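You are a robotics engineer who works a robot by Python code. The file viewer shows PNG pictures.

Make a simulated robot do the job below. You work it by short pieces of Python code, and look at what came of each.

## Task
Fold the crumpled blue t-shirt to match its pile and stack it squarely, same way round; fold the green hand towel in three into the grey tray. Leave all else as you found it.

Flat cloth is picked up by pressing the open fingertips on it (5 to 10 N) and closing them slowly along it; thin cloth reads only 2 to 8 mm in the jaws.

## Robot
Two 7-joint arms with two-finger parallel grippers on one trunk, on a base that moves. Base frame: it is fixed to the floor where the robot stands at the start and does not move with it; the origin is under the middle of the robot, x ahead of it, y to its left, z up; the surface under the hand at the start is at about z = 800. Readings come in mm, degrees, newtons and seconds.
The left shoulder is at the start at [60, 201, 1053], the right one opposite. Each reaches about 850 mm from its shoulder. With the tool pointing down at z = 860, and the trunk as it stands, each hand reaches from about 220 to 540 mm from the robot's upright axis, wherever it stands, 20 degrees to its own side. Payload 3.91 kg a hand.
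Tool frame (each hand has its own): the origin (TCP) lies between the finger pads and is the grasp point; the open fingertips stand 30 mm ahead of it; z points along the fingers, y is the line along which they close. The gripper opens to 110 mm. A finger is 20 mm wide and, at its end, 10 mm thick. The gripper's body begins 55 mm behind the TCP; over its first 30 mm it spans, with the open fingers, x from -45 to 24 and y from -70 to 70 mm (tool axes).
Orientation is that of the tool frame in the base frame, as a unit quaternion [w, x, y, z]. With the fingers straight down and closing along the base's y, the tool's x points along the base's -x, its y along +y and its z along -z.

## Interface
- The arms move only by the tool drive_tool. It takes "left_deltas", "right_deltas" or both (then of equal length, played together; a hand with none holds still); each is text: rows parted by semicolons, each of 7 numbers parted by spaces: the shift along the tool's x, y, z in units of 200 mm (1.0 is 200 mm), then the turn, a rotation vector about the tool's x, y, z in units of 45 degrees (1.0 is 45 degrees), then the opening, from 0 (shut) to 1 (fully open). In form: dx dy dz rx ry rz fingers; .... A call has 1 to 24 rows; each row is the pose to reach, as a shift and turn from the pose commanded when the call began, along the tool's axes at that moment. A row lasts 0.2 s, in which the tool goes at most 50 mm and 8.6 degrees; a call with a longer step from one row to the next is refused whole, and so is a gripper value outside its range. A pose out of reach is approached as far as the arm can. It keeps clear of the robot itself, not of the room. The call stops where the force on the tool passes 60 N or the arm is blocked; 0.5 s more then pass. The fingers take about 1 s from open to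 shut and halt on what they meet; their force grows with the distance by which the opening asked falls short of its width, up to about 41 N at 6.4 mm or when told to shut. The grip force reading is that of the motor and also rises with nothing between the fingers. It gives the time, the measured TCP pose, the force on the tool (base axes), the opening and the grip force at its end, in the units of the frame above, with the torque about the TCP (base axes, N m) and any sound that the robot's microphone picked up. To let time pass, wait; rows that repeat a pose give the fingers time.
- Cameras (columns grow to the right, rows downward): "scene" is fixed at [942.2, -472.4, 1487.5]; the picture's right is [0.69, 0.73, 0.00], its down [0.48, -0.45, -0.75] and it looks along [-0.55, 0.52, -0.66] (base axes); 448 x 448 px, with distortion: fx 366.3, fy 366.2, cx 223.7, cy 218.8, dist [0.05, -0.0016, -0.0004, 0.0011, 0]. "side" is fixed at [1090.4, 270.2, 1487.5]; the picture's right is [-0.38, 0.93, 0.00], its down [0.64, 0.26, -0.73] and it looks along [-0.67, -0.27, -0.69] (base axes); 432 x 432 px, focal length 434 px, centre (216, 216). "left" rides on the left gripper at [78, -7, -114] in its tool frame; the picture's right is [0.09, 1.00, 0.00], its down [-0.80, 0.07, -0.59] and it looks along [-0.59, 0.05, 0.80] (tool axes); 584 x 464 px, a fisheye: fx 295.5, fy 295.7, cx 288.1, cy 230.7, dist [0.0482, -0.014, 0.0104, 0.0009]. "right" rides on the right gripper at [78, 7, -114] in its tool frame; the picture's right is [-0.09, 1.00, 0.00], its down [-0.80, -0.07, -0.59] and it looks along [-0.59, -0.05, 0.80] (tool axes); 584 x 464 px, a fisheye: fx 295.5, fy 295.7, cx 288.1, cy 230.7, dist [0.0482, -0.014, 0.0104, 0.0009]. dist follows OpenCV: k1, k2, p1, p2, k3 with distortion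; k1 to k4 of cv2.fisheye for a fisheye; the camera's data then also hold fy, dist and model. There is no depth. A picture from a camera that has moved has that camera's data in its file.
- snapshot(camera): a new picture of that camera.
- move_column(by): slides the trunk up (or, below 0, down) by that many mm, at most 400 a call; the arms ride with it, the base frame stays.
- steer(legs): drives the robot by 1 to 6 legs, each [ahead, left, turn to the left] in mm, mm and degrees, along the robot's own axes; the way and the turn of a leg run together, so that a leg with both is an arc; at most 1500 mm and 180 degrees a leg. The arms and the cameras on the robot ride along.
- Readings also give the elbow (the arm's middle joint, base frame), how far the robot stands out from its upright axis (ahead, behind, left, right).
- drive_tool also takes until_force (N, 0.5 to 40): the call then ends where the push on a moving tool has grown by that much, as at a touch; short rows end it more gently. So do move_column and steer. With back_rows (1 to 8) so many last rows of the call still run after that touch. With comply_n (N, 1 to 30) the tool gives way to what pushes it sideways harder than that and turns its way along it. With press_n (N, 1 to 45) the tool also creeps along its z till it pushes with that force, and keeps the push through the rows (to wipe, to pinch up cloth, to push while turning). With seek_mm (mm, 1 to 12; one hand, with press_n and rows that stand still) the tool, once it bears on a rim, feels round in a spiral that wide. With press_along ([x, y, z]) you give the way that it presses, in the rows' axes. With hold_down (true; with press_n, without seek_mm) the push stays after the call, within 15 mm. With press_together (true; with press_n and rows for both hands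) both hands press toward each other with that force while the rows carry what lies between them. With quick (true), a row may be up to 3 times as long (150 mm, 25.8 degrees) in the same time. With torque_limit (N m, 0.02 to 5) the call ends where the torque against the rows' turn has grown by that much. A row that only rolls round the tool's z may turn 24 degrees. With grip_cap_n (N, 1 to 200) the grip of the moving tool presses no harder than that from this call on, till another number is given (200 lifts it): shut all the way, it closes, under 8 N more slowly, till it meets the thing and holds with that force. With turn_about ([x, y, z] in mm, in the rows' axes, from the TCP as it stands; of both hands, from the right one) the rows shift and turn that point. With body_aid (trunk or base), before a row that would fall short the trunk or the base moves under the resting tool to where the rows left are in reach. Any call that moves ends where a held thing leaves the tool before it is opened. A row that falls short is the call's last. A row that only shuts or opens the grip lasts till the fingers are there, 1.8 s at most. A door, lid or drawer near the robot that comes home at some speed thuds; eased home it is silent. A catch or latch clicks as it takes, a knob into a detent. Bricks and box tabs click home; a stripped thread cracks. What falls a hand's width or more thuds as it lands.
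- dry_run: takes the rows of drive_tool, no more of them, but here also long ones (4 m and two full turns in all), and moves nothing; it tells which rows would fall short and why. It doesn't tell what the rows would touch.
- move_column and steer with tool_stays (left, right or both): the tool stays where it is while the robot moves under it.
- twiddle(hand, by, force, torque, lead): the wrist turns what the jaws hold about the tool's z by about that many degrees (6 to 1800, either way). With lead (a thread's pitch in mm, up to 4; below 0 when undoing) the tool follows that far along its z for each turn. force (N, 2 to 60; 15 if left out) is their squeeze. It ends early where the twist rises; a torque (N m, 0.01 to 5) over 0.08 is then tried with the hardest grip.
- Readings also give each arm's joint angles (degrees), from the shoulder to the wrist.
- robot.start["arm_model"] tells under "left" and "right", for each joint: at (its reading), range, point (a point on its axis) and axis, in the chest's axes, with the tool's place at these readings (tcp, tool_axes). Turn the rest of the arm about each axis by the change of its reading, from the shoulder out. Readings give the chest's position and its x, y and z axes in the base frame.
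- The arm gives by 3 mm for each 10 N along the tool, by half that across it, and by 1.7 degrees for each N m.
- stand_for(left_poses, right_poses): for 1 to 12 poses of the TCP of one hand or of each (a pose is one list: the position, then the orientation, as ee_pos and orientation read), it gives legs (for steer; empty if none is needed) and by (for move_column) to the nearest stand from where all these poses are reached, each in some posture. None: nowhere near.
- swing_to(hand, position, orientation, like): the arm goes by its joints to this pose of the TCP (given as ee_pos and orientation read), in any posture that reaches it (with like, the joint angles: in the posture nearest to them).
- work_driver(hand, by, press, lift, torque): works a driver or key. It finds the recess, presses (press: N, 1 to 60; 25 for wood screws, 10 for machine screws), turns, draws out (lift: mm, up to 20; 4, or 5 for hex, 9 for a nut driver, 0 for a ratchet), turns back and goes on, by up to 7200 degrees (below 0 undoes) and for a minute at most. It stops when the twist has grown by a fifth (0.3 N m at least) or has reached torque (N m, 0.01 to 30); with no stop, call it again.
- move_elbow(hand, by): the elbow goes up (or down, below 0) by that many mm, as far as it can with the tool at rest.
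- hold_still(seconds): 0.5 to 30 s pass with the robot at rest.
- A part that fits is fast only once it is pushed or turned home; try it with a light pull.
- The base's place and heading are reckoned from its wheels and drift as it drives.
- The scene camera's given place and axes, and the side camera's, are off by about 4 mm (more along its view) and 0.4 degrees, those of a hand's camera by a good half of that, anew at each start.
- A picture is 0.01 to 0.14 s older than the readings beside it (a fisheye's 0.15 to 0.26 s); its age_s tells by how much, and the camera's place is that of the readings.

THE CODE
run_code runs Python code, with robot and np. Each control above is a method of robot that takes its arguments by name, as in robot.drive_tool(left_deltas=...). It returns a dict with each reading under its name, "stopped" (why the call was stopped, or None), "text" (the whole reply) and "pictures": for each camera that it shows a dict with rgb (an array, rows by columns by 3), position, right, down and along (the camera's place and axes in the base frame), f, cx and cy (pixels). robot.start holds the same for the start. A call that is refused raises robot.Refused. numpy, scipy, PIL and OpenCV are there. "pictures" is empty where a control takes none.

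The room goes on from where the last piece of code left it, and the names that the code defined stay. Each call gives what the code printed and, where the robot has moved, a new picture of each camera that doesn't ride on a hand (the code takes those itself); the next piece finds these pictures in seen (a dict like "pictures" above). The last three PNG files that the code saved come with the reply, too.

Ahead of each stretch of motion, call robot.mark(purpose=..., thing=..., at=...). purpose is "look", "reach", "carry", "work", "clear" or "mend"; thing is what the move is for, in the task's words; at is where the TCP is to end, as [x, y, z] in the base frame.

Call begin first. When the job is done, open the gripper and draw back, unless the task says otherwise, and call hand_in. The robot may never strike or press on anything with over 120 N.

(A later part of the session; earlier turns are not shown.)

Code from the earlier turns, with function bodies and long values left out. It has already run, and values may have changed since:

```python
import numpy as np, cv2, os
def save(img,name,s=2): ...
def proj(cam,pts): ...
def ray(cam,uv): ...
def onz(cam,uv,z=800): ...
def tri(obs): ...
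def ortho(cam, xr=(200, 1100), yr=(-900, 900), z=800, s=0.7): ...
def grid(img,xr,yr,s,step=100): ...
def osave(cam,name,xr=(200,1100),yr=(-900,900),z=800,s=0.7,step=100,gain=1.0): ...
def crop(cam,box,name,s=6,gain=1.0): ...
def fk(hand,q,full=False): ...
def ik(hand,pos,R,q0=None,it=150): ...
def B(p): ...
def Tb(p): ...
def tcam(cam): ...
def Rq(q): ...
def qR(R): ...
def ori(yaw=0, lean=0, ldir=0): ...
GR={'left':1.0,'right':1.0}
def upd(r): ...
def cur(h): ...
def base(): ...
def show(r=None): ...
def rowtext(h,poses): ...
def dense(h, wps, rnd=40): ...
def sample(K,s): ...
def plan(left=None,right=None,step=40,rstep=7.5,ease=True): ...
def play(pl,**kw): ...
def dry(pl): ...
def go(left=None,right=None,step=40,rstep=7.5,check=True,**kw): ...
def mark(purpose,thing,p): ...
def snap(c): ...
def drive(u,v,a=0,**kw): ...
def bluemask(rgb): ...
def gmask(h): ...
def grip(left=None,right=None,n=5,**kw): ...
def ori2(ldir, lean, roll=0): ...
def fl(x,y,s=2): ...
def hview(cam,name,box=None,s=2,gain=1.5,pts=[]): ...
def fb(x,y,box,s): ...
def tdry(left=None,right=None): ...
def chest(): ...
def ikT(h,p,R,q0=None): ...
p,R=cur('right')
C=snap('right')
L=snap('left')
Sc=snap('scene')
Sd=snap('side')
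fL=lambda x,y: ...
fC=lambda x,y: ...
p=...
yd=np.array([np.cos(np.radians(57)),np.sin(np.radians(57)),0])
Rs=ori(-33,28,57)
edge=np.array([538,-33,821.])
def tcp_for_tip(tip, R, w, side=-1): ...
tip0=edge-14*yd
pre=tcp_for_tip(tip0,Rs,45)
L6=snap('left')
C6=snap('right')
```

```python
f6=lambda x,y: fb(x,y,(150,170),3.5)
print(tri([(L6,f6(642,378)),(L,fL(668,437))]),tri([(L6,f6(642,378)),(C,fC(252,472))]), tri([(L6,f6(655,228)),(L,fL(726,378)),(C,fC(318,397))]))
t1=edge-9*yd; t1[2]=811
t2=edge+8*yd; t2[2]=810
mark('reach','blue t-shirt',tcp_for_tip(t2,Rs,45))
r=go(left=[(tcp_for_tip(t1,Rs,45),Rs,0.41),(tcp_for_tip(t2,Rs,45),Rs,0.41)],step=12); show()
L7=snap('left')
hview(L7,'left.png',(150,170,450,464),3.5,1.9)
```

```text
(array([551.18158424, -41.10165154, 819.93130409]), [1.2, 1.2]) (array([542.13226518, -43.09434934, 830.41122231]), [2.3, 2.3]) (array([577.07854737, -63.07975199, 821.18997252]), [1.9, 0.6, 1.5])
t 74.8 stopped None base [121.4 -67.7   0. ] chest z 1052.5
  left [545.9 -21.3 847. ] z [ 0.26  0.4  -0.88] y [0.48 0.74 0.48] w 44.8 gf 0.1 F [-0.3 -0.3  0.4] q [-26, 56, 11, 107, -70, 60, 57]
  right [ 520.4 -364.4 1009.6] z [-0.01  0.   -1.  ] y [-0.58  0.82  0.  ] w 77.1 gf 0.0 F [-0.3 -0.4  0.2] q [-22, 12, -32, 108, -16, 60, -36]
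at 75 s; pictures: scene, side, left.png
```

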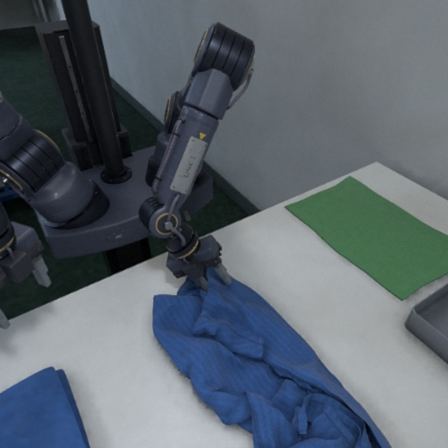

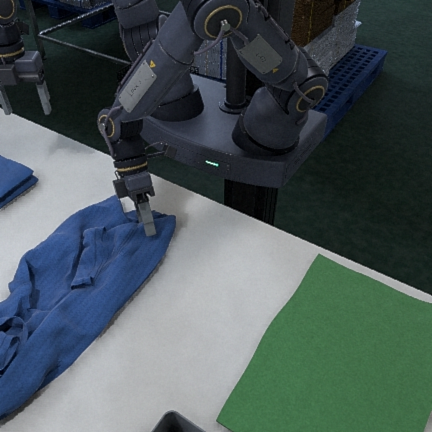

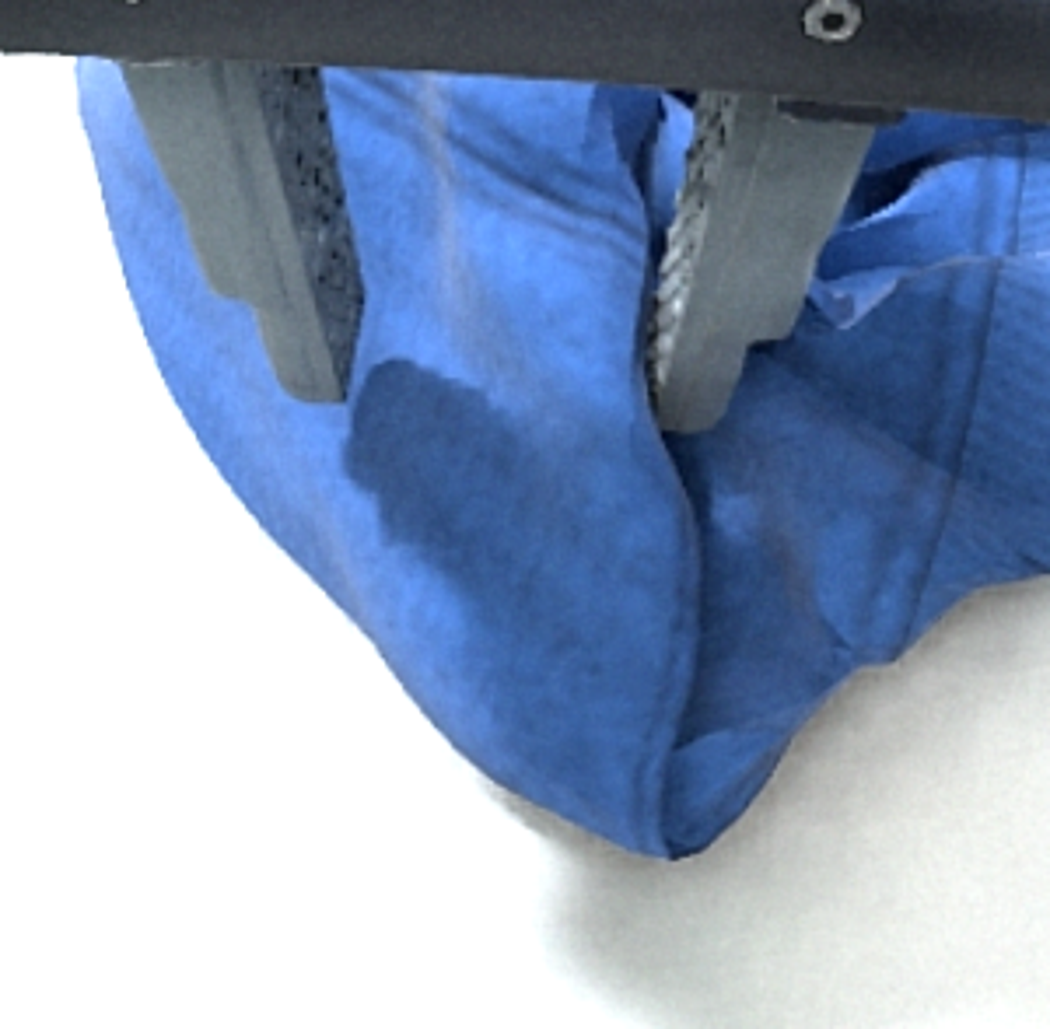

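```python
ps=[]
for i,w in enumerate([38,30,22,14,6,0,0]):
    t=t2+yd*min(10,2.2*(i+1)); t[2]=809.5
    ps.append((tcp_for_tip(t,Rs,max(w,3)),Rs,w/110))
r=play({'left':ps}); show()
p,R=cur('left')
mark('work','blue t-shirt',p+[0,20,50])
r=go(left=[(p+[0,20,50],ori(-20,10,57),0)],step=25); show()
L7=snap('left'); C6=snap('right')
hview(L7,'left.png',(100,170,500,464),2.8,1.9)
hview(C6,'right.png',(0,130,300,330),3.6,1.6)
```

```text
t 76.8 stopped None base [121.4 -67.7   0. ] chest z 1052.5
  left [541.3 -28.5 836.5] z [ 0.26  0.39 -0.88] y [0.48 0.74 0.47] w 3.9 gf 9.7 F [0.3 0.4 1.5] q [-27, 57, 10, 107, -70, 59, 59]
  right [ 520.5 -364.5 1009.6] z [-0.01  0.   -1.  ] y [-0.58  0.82  0.  ] w 77.1 gf 0.1 F [-0.6 -0.3  0.1] q [-22, 12, -32, 108, -16, 60, -36]
t 78.6 stopped None base [121.4 -67.7   0. ] chest z 1052.5
  left [540.6  -8.1 886. ] z [ 0.09  0.14 -0.99] y [0.33 0.93 0.17] w 3.9 gf 9.6 F [ 0.2 -0.2  0. ] q [-13, 44, 18, 109, -54, 53, 49]
  right [ 520.5 -364.2 1009.7] z [-0.01  0.   -1.  ] y [-0.58  0.82  0.  ] w 77.1 gf 0.1 F [-0.3 -0.3 -0.3] q [-22, 12, -32, 108, -16, 60, -36]
at 79 s; pictures: scene, side, left.png, right.png
```

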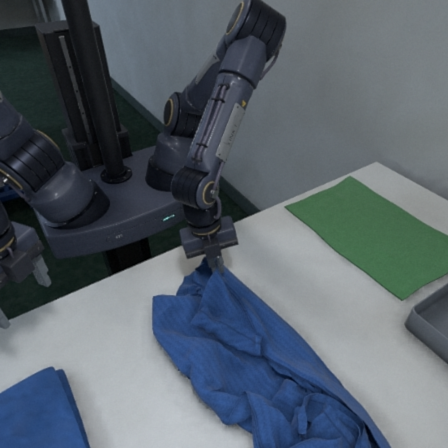

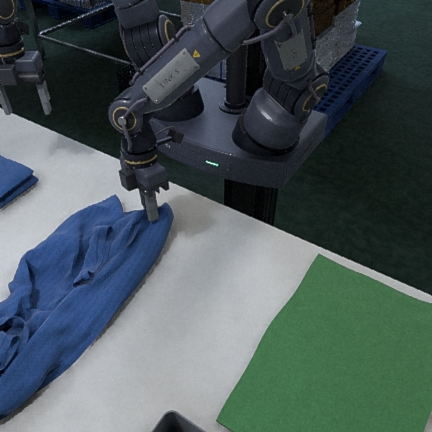

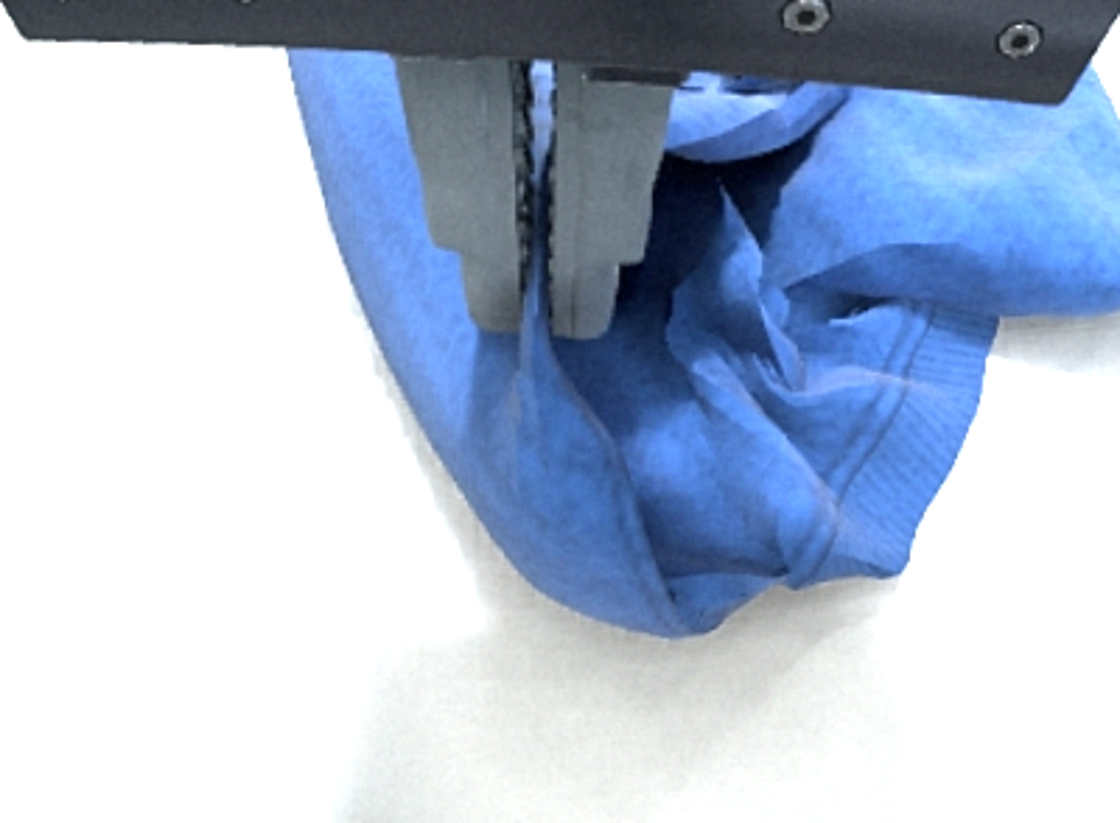

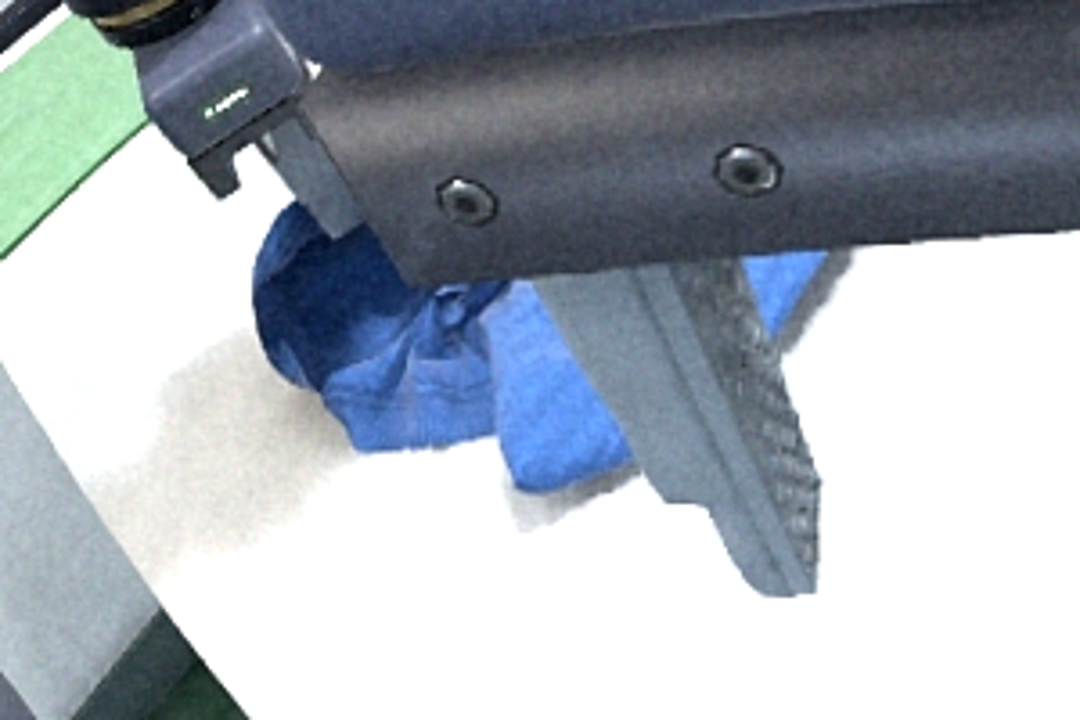

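```python
mark('work','blue t-shirt',[500,245,895])
r=go(left=[([520,80,930],ori(20,0,0),0),([500,245,895],ori(65,0,0),0)],
     right=[([510,-300,1010],ori(25,0,0),0.7),([500,-170,1010],ori(10,0,0),0.7)],step=30); show()
C=snap('right'); L=snap('left'); Sc=snap('scene'); Sd=snap('side')
hview(C,'right.png',(40,170,480,464),2.6,1.7)
crop(Sc,(140,180,400,440),'c1.png',4.2,1.6)
crop(Sd,(0,180,330,400),'c2.png',3.6,1.7)
```

```text
t 82.5 stopped None base [121.4 -67.7   0. ] chest z 1052.0
  left [499.5 244.5 895.6] z [-0. -0. -1.] y [-0.9   0.43  0.  ] w 3.9 gf 9.6 F [ 0.4 -0.3  0. ] q [17, 21, 1, 117, -31, 41, 72]
  right [ 500.1 -170.6 1009.8] z [ 0.  0. -1.] y [-0.18  0.98  0.  ] w 77.1 gf 0.0 F [-0.3 -0.4  0.2] q [-47, 20, -26, 111, -11, 58, 19]
at 82 s; pictures: scene, side, right.png, c1.png, c2.png
```

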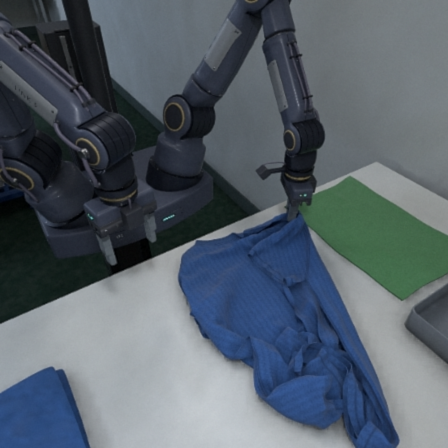

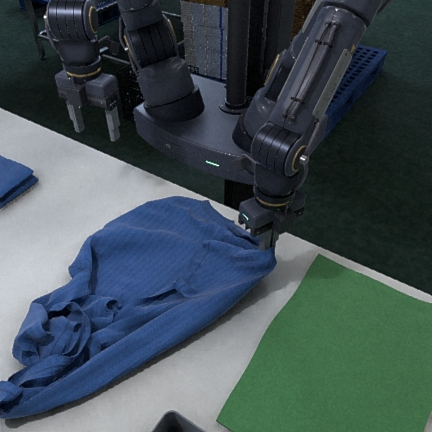

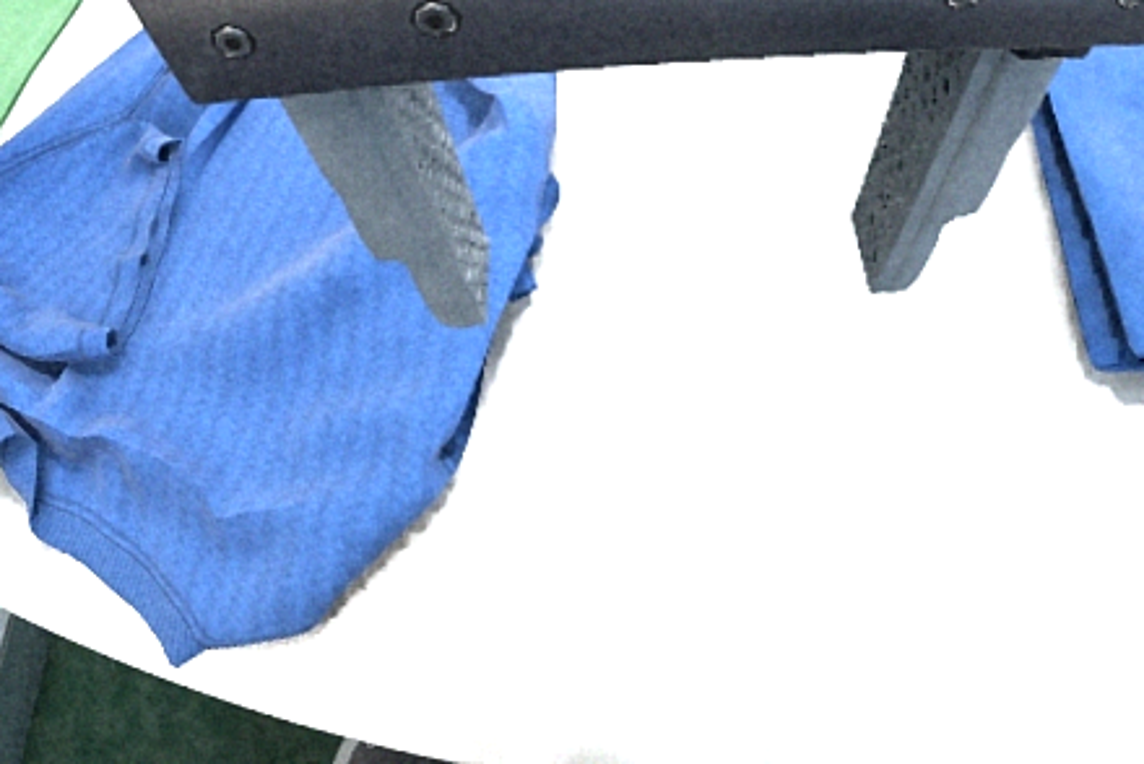

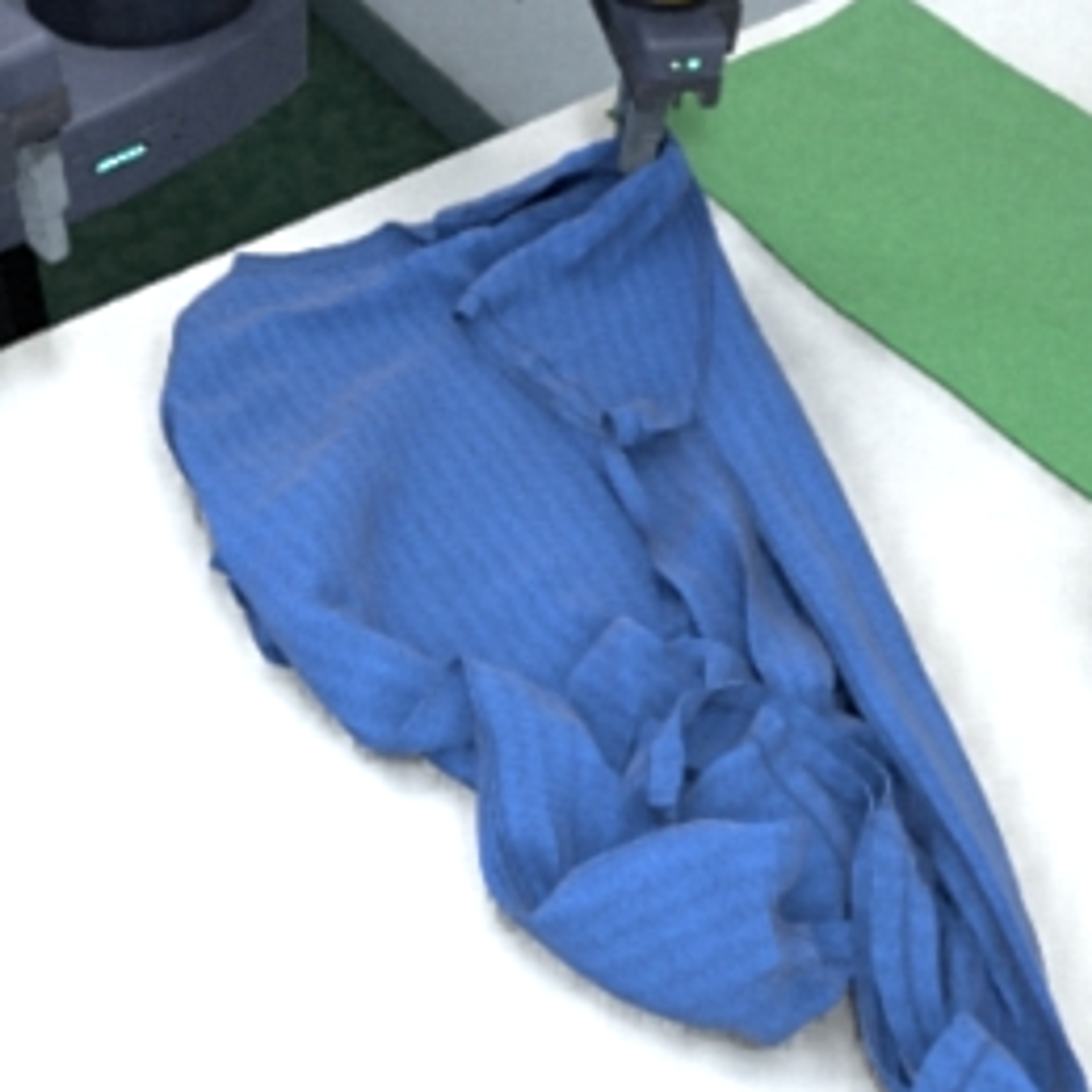

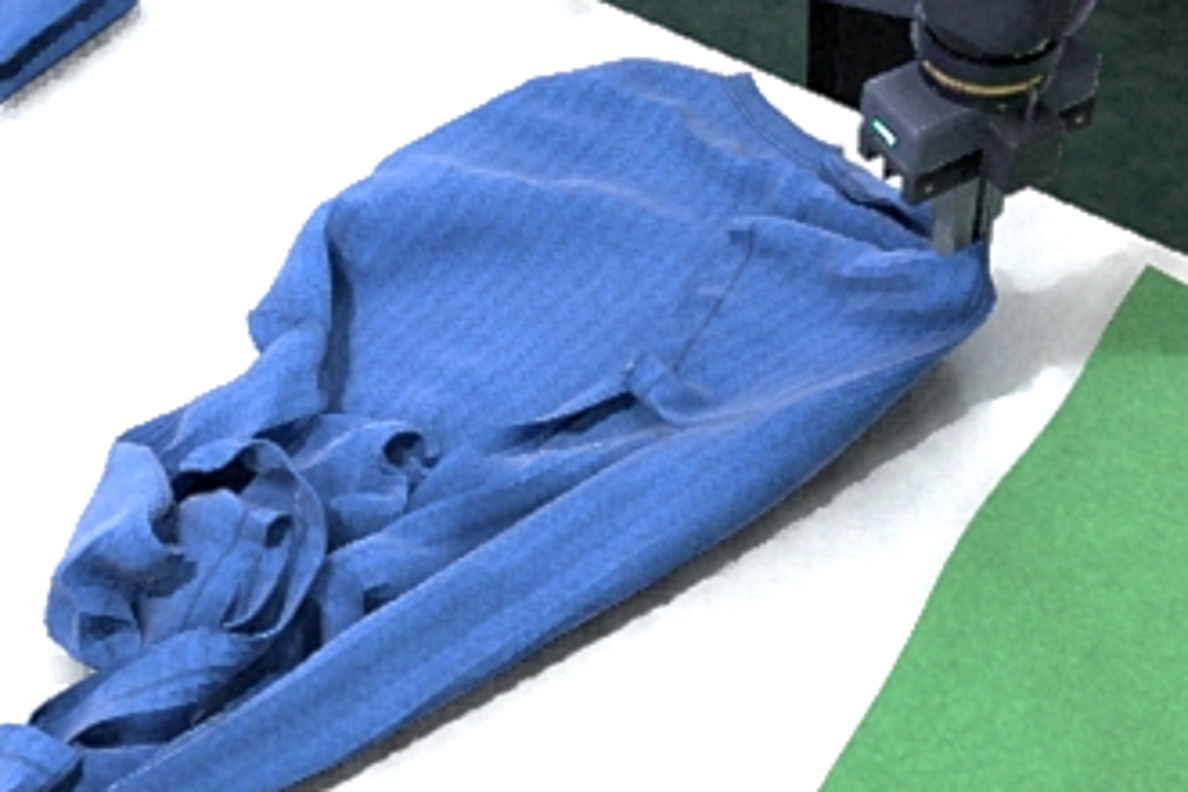

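```python
osave(C,'o.png',xr=(380,780),yr=(-220,200),z=808,s=2.6,step=50,gain=1.5)
hview(C,'c1.png',(90,250,270,440),6,1.5)
hview(L,'left.png',None,2,1.6)
```

```text
at 82 s; pictures: o.png, c1.png, left.png
```

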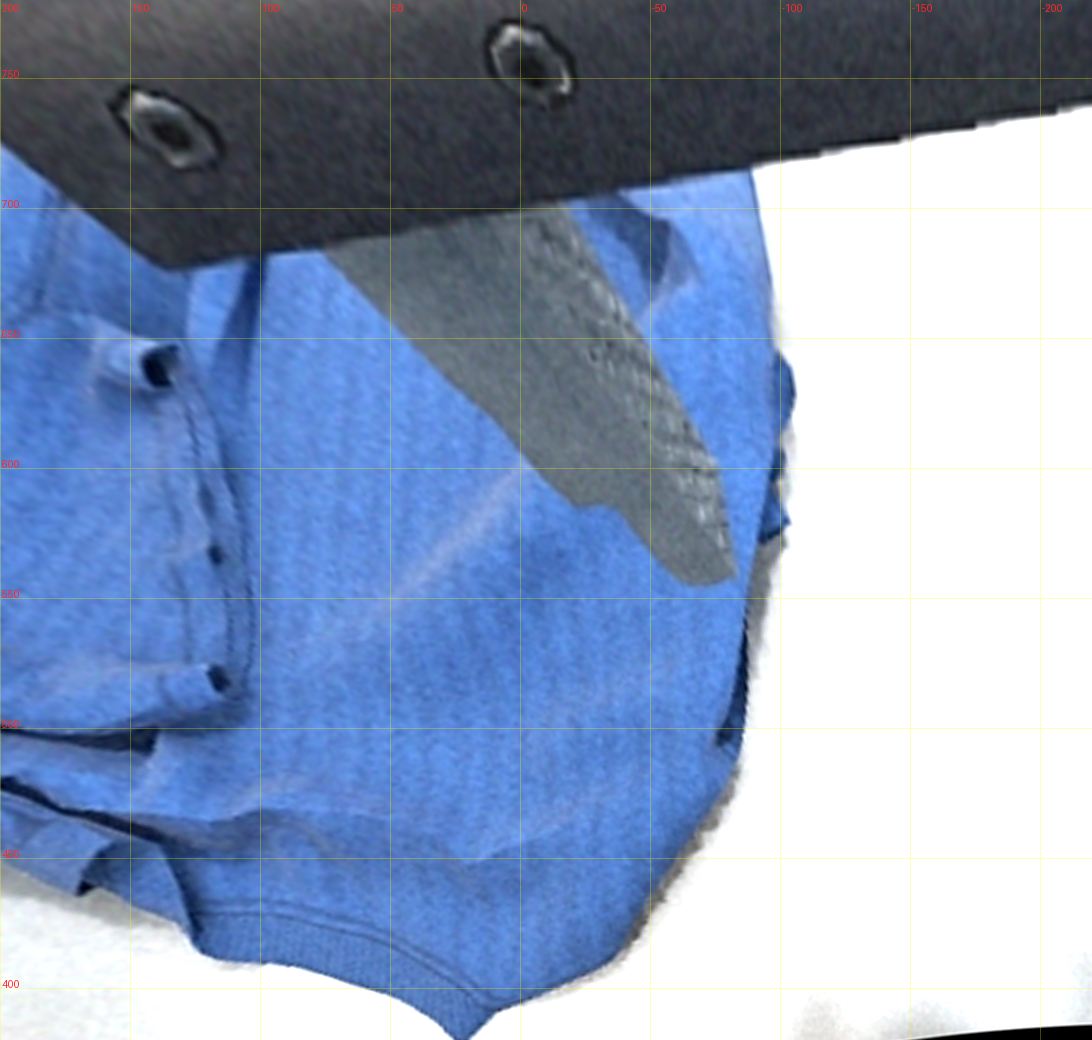

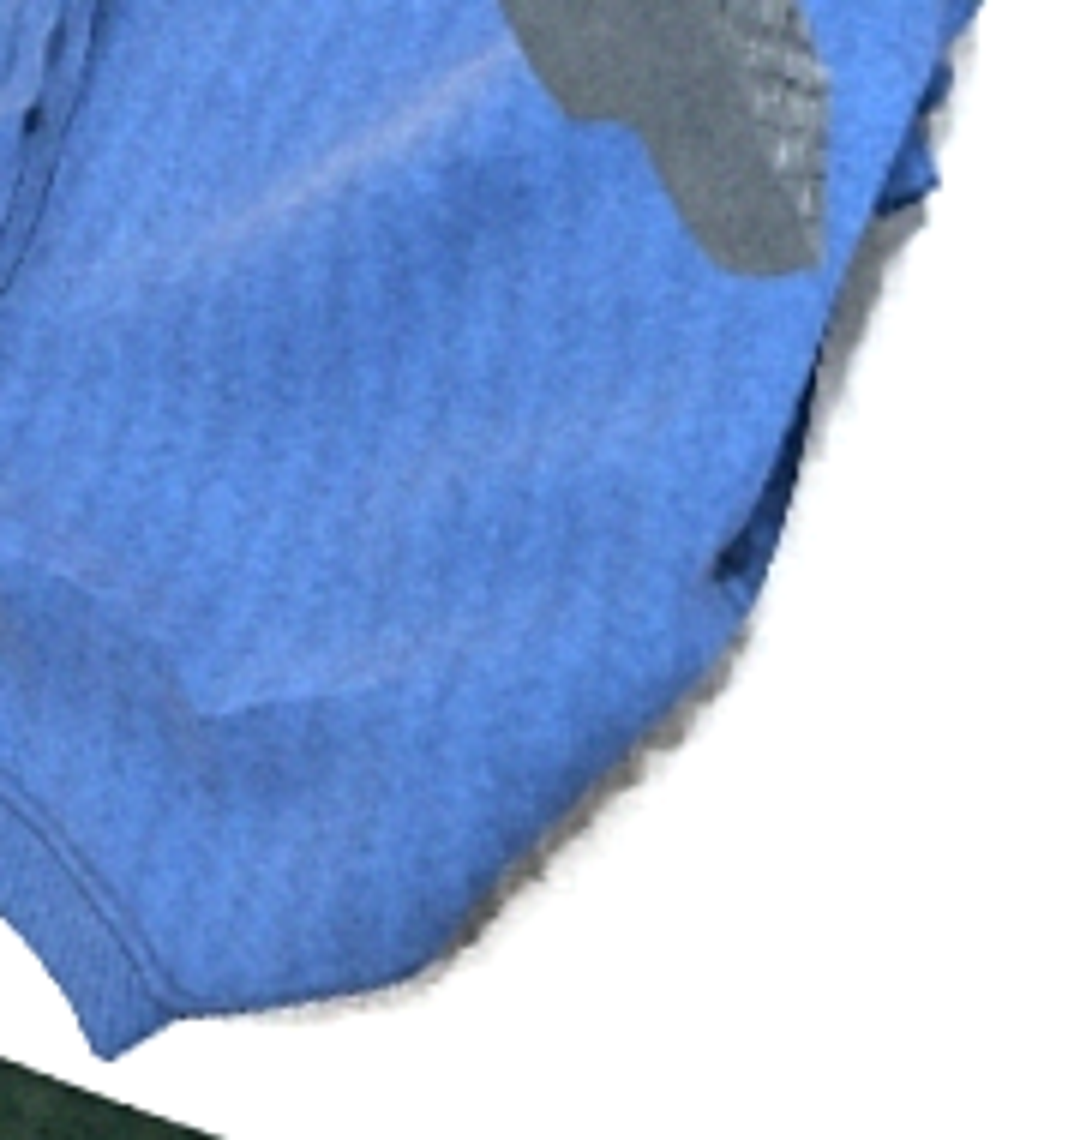

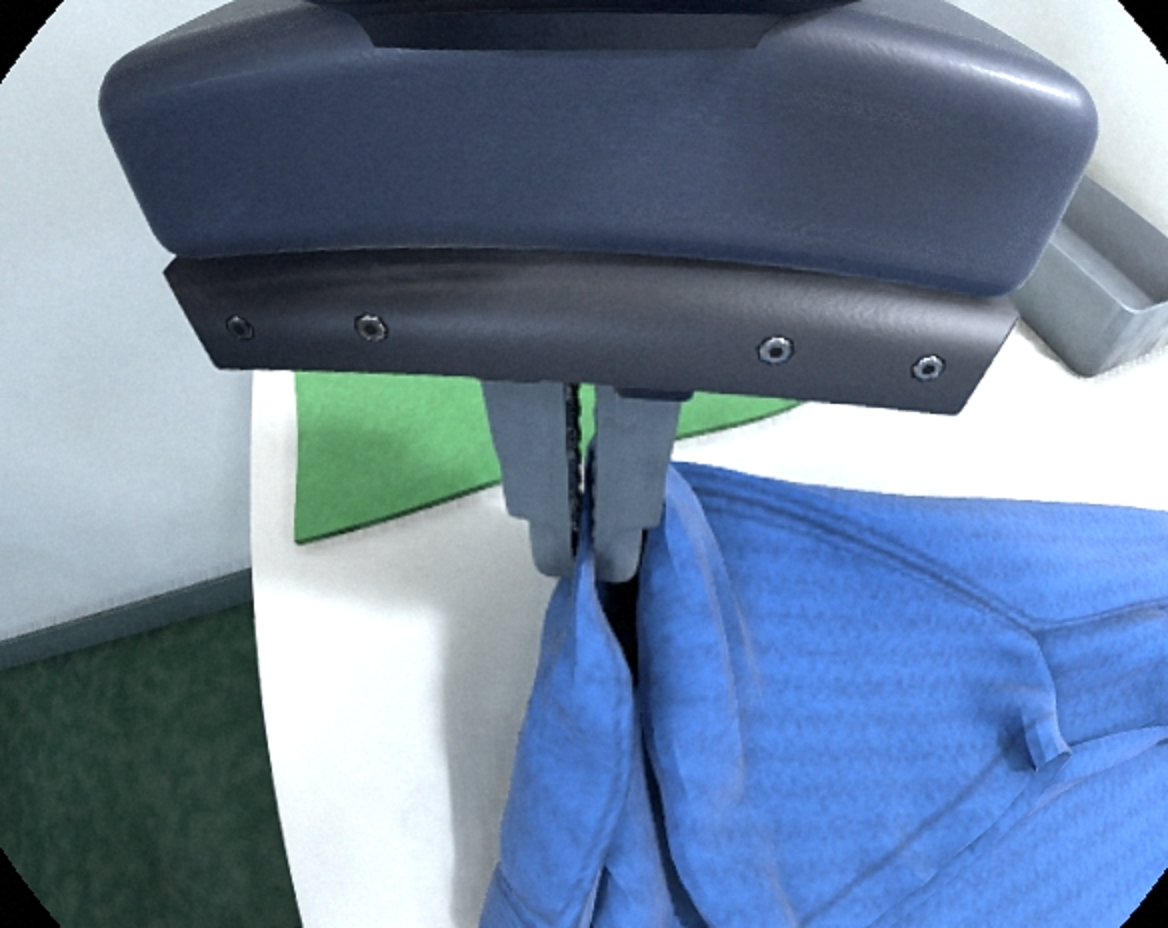

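```python
mark('reach','blue t-shirt',[470,-120,890])
r=go(right=[([480,-150,950],ori2(60,15),0.55),([470,-125,885],ori2(90,28),0.55)],step=35); show()
C7=snap('right')
hview(C7,'right.png',(110,170,480,440),3.1,1.8,pts=[[412,-37,808],[485,-84,808],[394,10,808]])
```

```text
t 85.4 stopped None base [121.4 -67.7   0. ] chest z 1052.0
  left [499.5 244.2 895.6] z [-0. -0. -1.] y [-0.9   0.43  0.  ] w 3.9 gf 9.9 F [ 0.4 -0.3  0.2] q [17, 20, 1, 117, -31, 41, 72]
  right [ 470.  -125.6  884.9] z [ 0.    0.47 -0.88] y [-1. -0. -0.] w 62.2 gf 0.0 F [-0.3 -0.4  0. ] q [2, 32, 14, 128, 0, 19, -80]
at 86 s; pictures: scene, side, right.png
```

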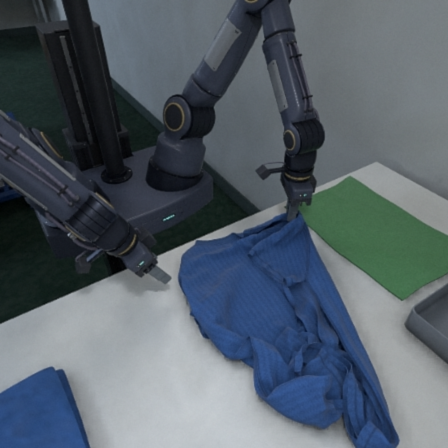

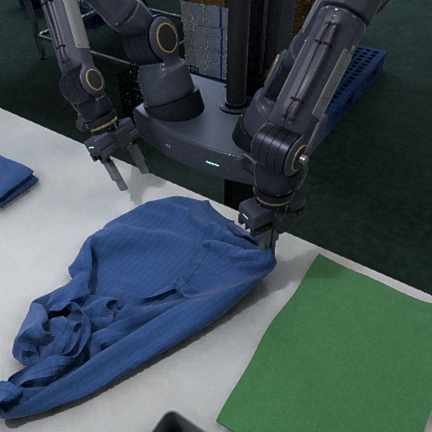

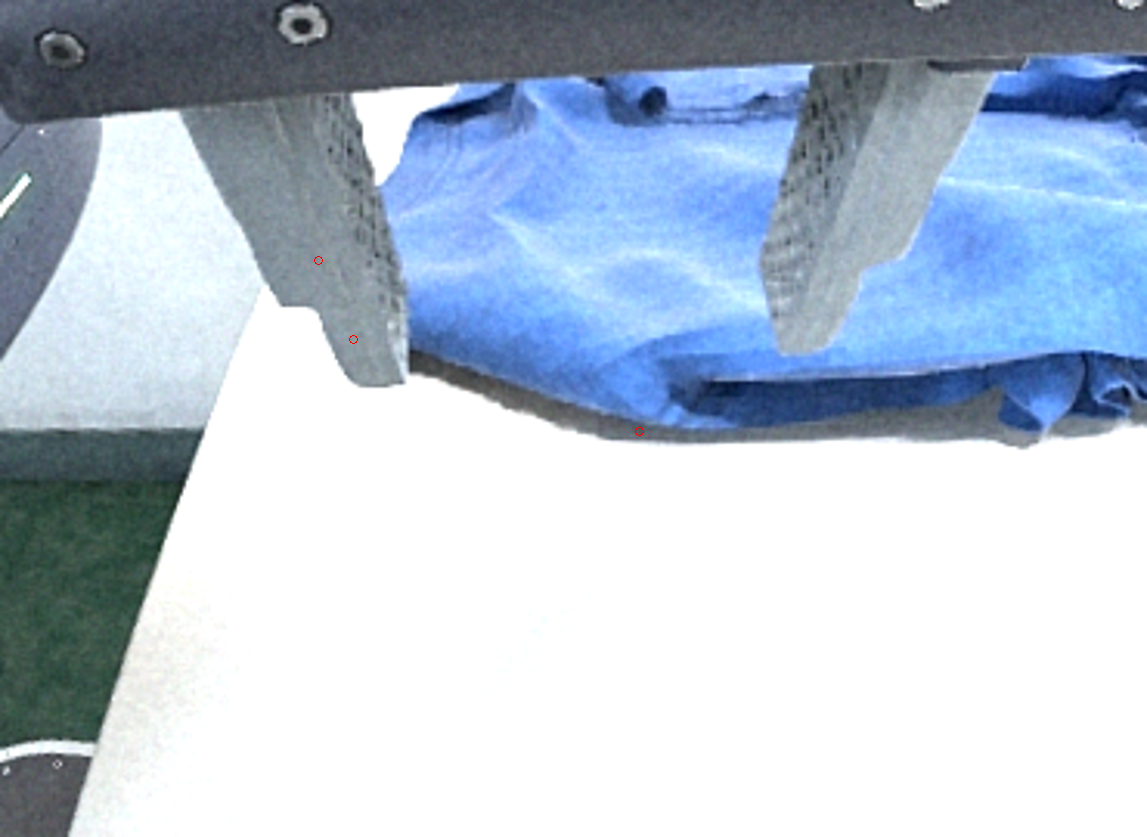

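```python
Rr=ori(140)
c=np.array([455,-63,0.])+11*np.array([0.6,0.8,0])
mark('reach','blue t-shirt',c+[0,0,831])
r=go(right=[(c+[0,0,875],Rr,0.5),(c+[0,0,845],Rr,0.5)],step=30)
C8=snap('right'); hview(C8,'right.png',(110,170,480,440),3.1,1.8)
def pinch(hands,press=6,n=6):
    # press the open tips on the cloth, then close slowly
    pl={}
    for h in hands:
        p,R=cur(h); pl[h]=[(p,R,GR[h])]*3
    r=play(pl,press_n=press); 
    for h in hands: print('pressed',h,cur(h)[0].round(1),r[h+'_contact_force'])
    pl={}
    for h in hands:
        p,R=cur(h); pl[h]=[(p,R,GR[h]*max(0,1-(i+1)/n)) for i in range(n+1)]
    return play(pl,press_n=press)
r=go(right=[(c+[0,0,826],Rr,0.5)],step=8,until_force=3); show()
r=pinch(['right']); show()
C8=snap('right'); hview(C8,'right2.png',(110,170,480,440),3.1,1.8)
```

```text
STOPPED stopped in row 3 (right hand): the force on the tool changed by as much as was asked; the commanded pose now lies on the row's line, as far along as the tool got
t 89.5 stopped stopped in row 3 (right hand): the force on the tool changed by as much as was asked; the commanded pose now lies on the row's line, as far along as the tool got base [121.4 -67.7   0. ] chest z 1052.5
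  left [500.6 245.  895.7] z [-0. -0. -1.] y [-0.91  0.42  0.  ] w 3.9 gf 9.0 F [ 0.3 -0.5  0. ] q [17, 21, 1, 117, -31, 41, 73]
  right [461.7 -53.7 834.4] z [ 0.    0.01 -1.  ] y [-0.65 -0.76 -0.01] w 56.1 gf 0.1 F [-0.7 -0.8  2.2] q [-37, 50, -2, 115, -31, 30, -75]
pressed right [461.7 -53.8 833.7] [-1.2, -0.8, 5.2]
t 93.0 stopped None base [121.4 -67.7   0. ] chest z 1052.5
  left [500.5 245.  895.5] z [-0.01 -0.01 -1.  ] y [-0.91  0.42  0.  ] w 3.9 gf 9.0 F [ 0.1 -0.9 -0.1] q [17, 21, 1, 117, -31, 41, 72]
  right [461.6 -52.9 834.1] z [-0.    0.01 -1.  ] y [-0.64 -0.77 -0.  ] w 3.4 gf 38.8 F [-0.4  1.1  4.1] q [-37, 50, -1, 115, -31, 30, -75]
at 93 s; pictures: scene, side, right.png, right2.png
```

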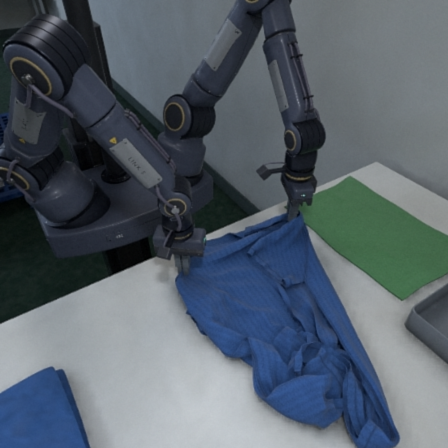

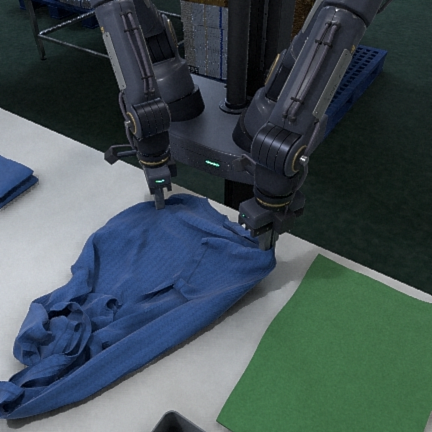

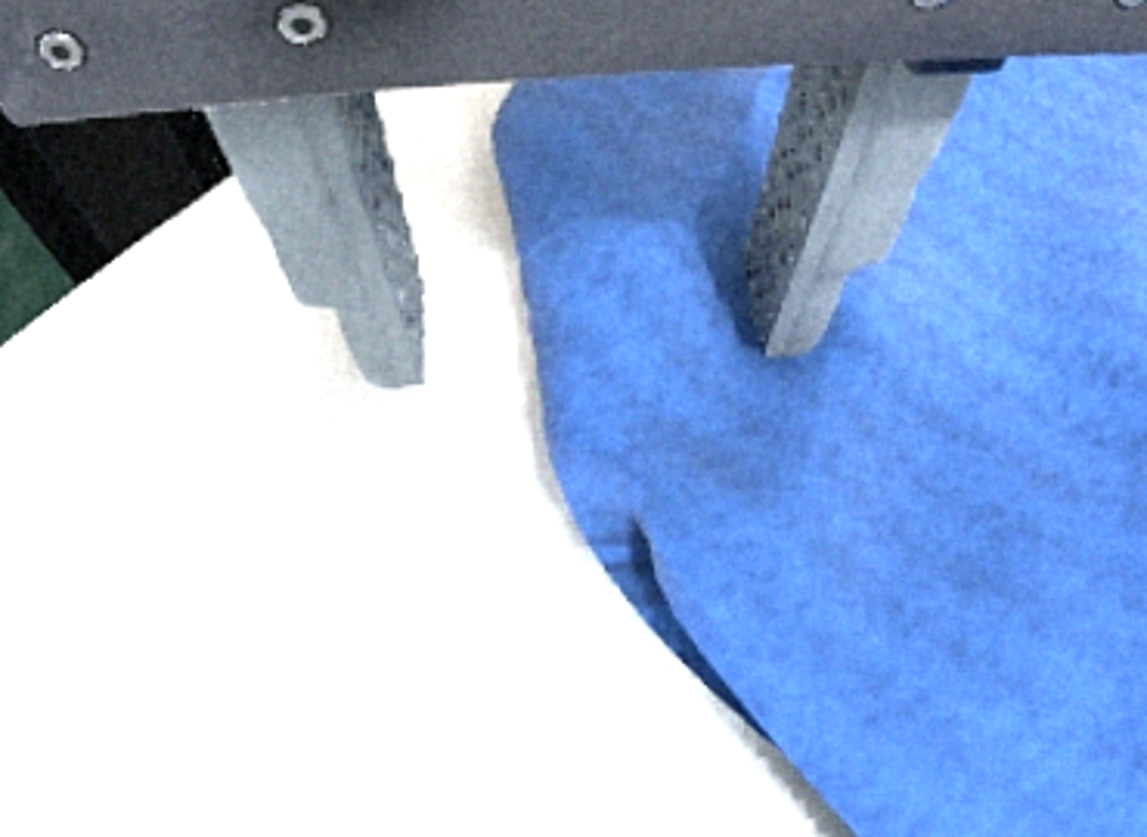

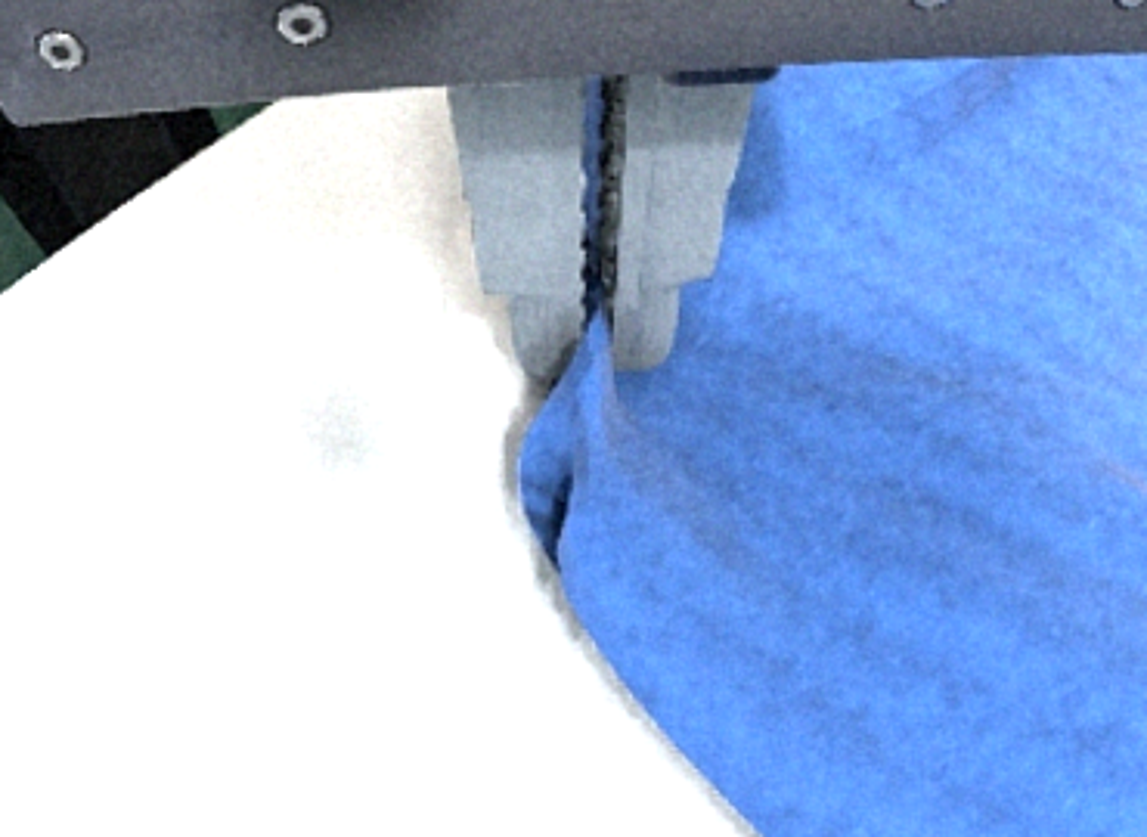

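```python
mark('work','blue t-shirt',[600,160,1480])
r=upd(robot.move_column(by=88)); show()
W_l=[([540,210,1100],ori(80,10,0),0),([580,175,1300],ori(90,35,0),0),([600,160,1480],ori(90,55,0),0)]
W_r=[([530,-105,1090],ori(110,10,0),0),([580,-145,1300],ori(95,35,0),0),([600,-160,1480],ori(90,55,0),0)]
print(dry(plan(W_l,W_r)))
r=go(left=W_l,right=W_r,step=42); show()
r=upd(robot.hold_still(seconds=1.0)); show()
Sc=snap('scene'); Sd=snap('side'); C=snap('right')
crop(Sc,(100,0,400,320),'c1.png',3.3,1.6)
crop(Sd,(0,0,330,300),'c2.png',3.3,1.7)
hview(C,'right.png',None,1.6,1.6)
```

```text
t 95.0 stopped None base [121.4 -67.7   0. ] chest z 1140.4
  left [500.8 244.9 983.3] z [-0.01 -0.01 -1.  ] y [-0.91  0.42  0.  ] w 3.9 gf 9.3 F [-0.1 -1.3 -0.5] q [17, 21, 1, 117, -31, 41, 72]
  right [462.1 -53.5 919.3] z [-0.  0. -1.] y [-0.64 -0.76 -0.  ] w 3.4 gf 38.9 F [-0.5  0.3 -0.3] q [-37, 51, -2, 115, -31, 30, -75]
every row is in reach
t 99.9 stopped None base [121.4 -67.7   0. ] chest z 1140.5
  left [ 599.4  157.8 1480.2] z [ 0.82 -0.   -0.58] y [-0.58  0.   -0.82] w 3.8 gf 8.9 F [-0.  -2.1 -0.3] q [-7, -3, 20, 73, -36, 65, 108]
  right [ 599.3 -159.  1480.7] z [ 0.82 -0.   -0.58] y [-0.58 -0.01 -0.82] w 3.4 gf 39.1 F [-0.4  1.8 -1. ] q [-51, 9, -5, 70, -49, 72, -51]
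t 101.2 stopped None base [121.4 -67.7   0. ] chest z 1140.5
  left [ 599.7  157.5 1480.1] z [ 0.82 -0.01 -0.58] y [-0.58  0.   -0.82] w 3.8 gf 9.0 F [-0.1 -2.3 -0.2] q [-7, -3, 20, 73, -36, 65, 108]
  right [ 599.  -159.3 1480.7] z [ 0.82 -0.   -0.58] y [-0.58 -0.01 -0.82] w 3.4 gf 38.7 F [-0.5  1.7 -1. ] q [-51, 9, -5, 70, -49, 72, -51]
at 102 s; pictures: scene, side, c1.png, c2.png, right.png
```

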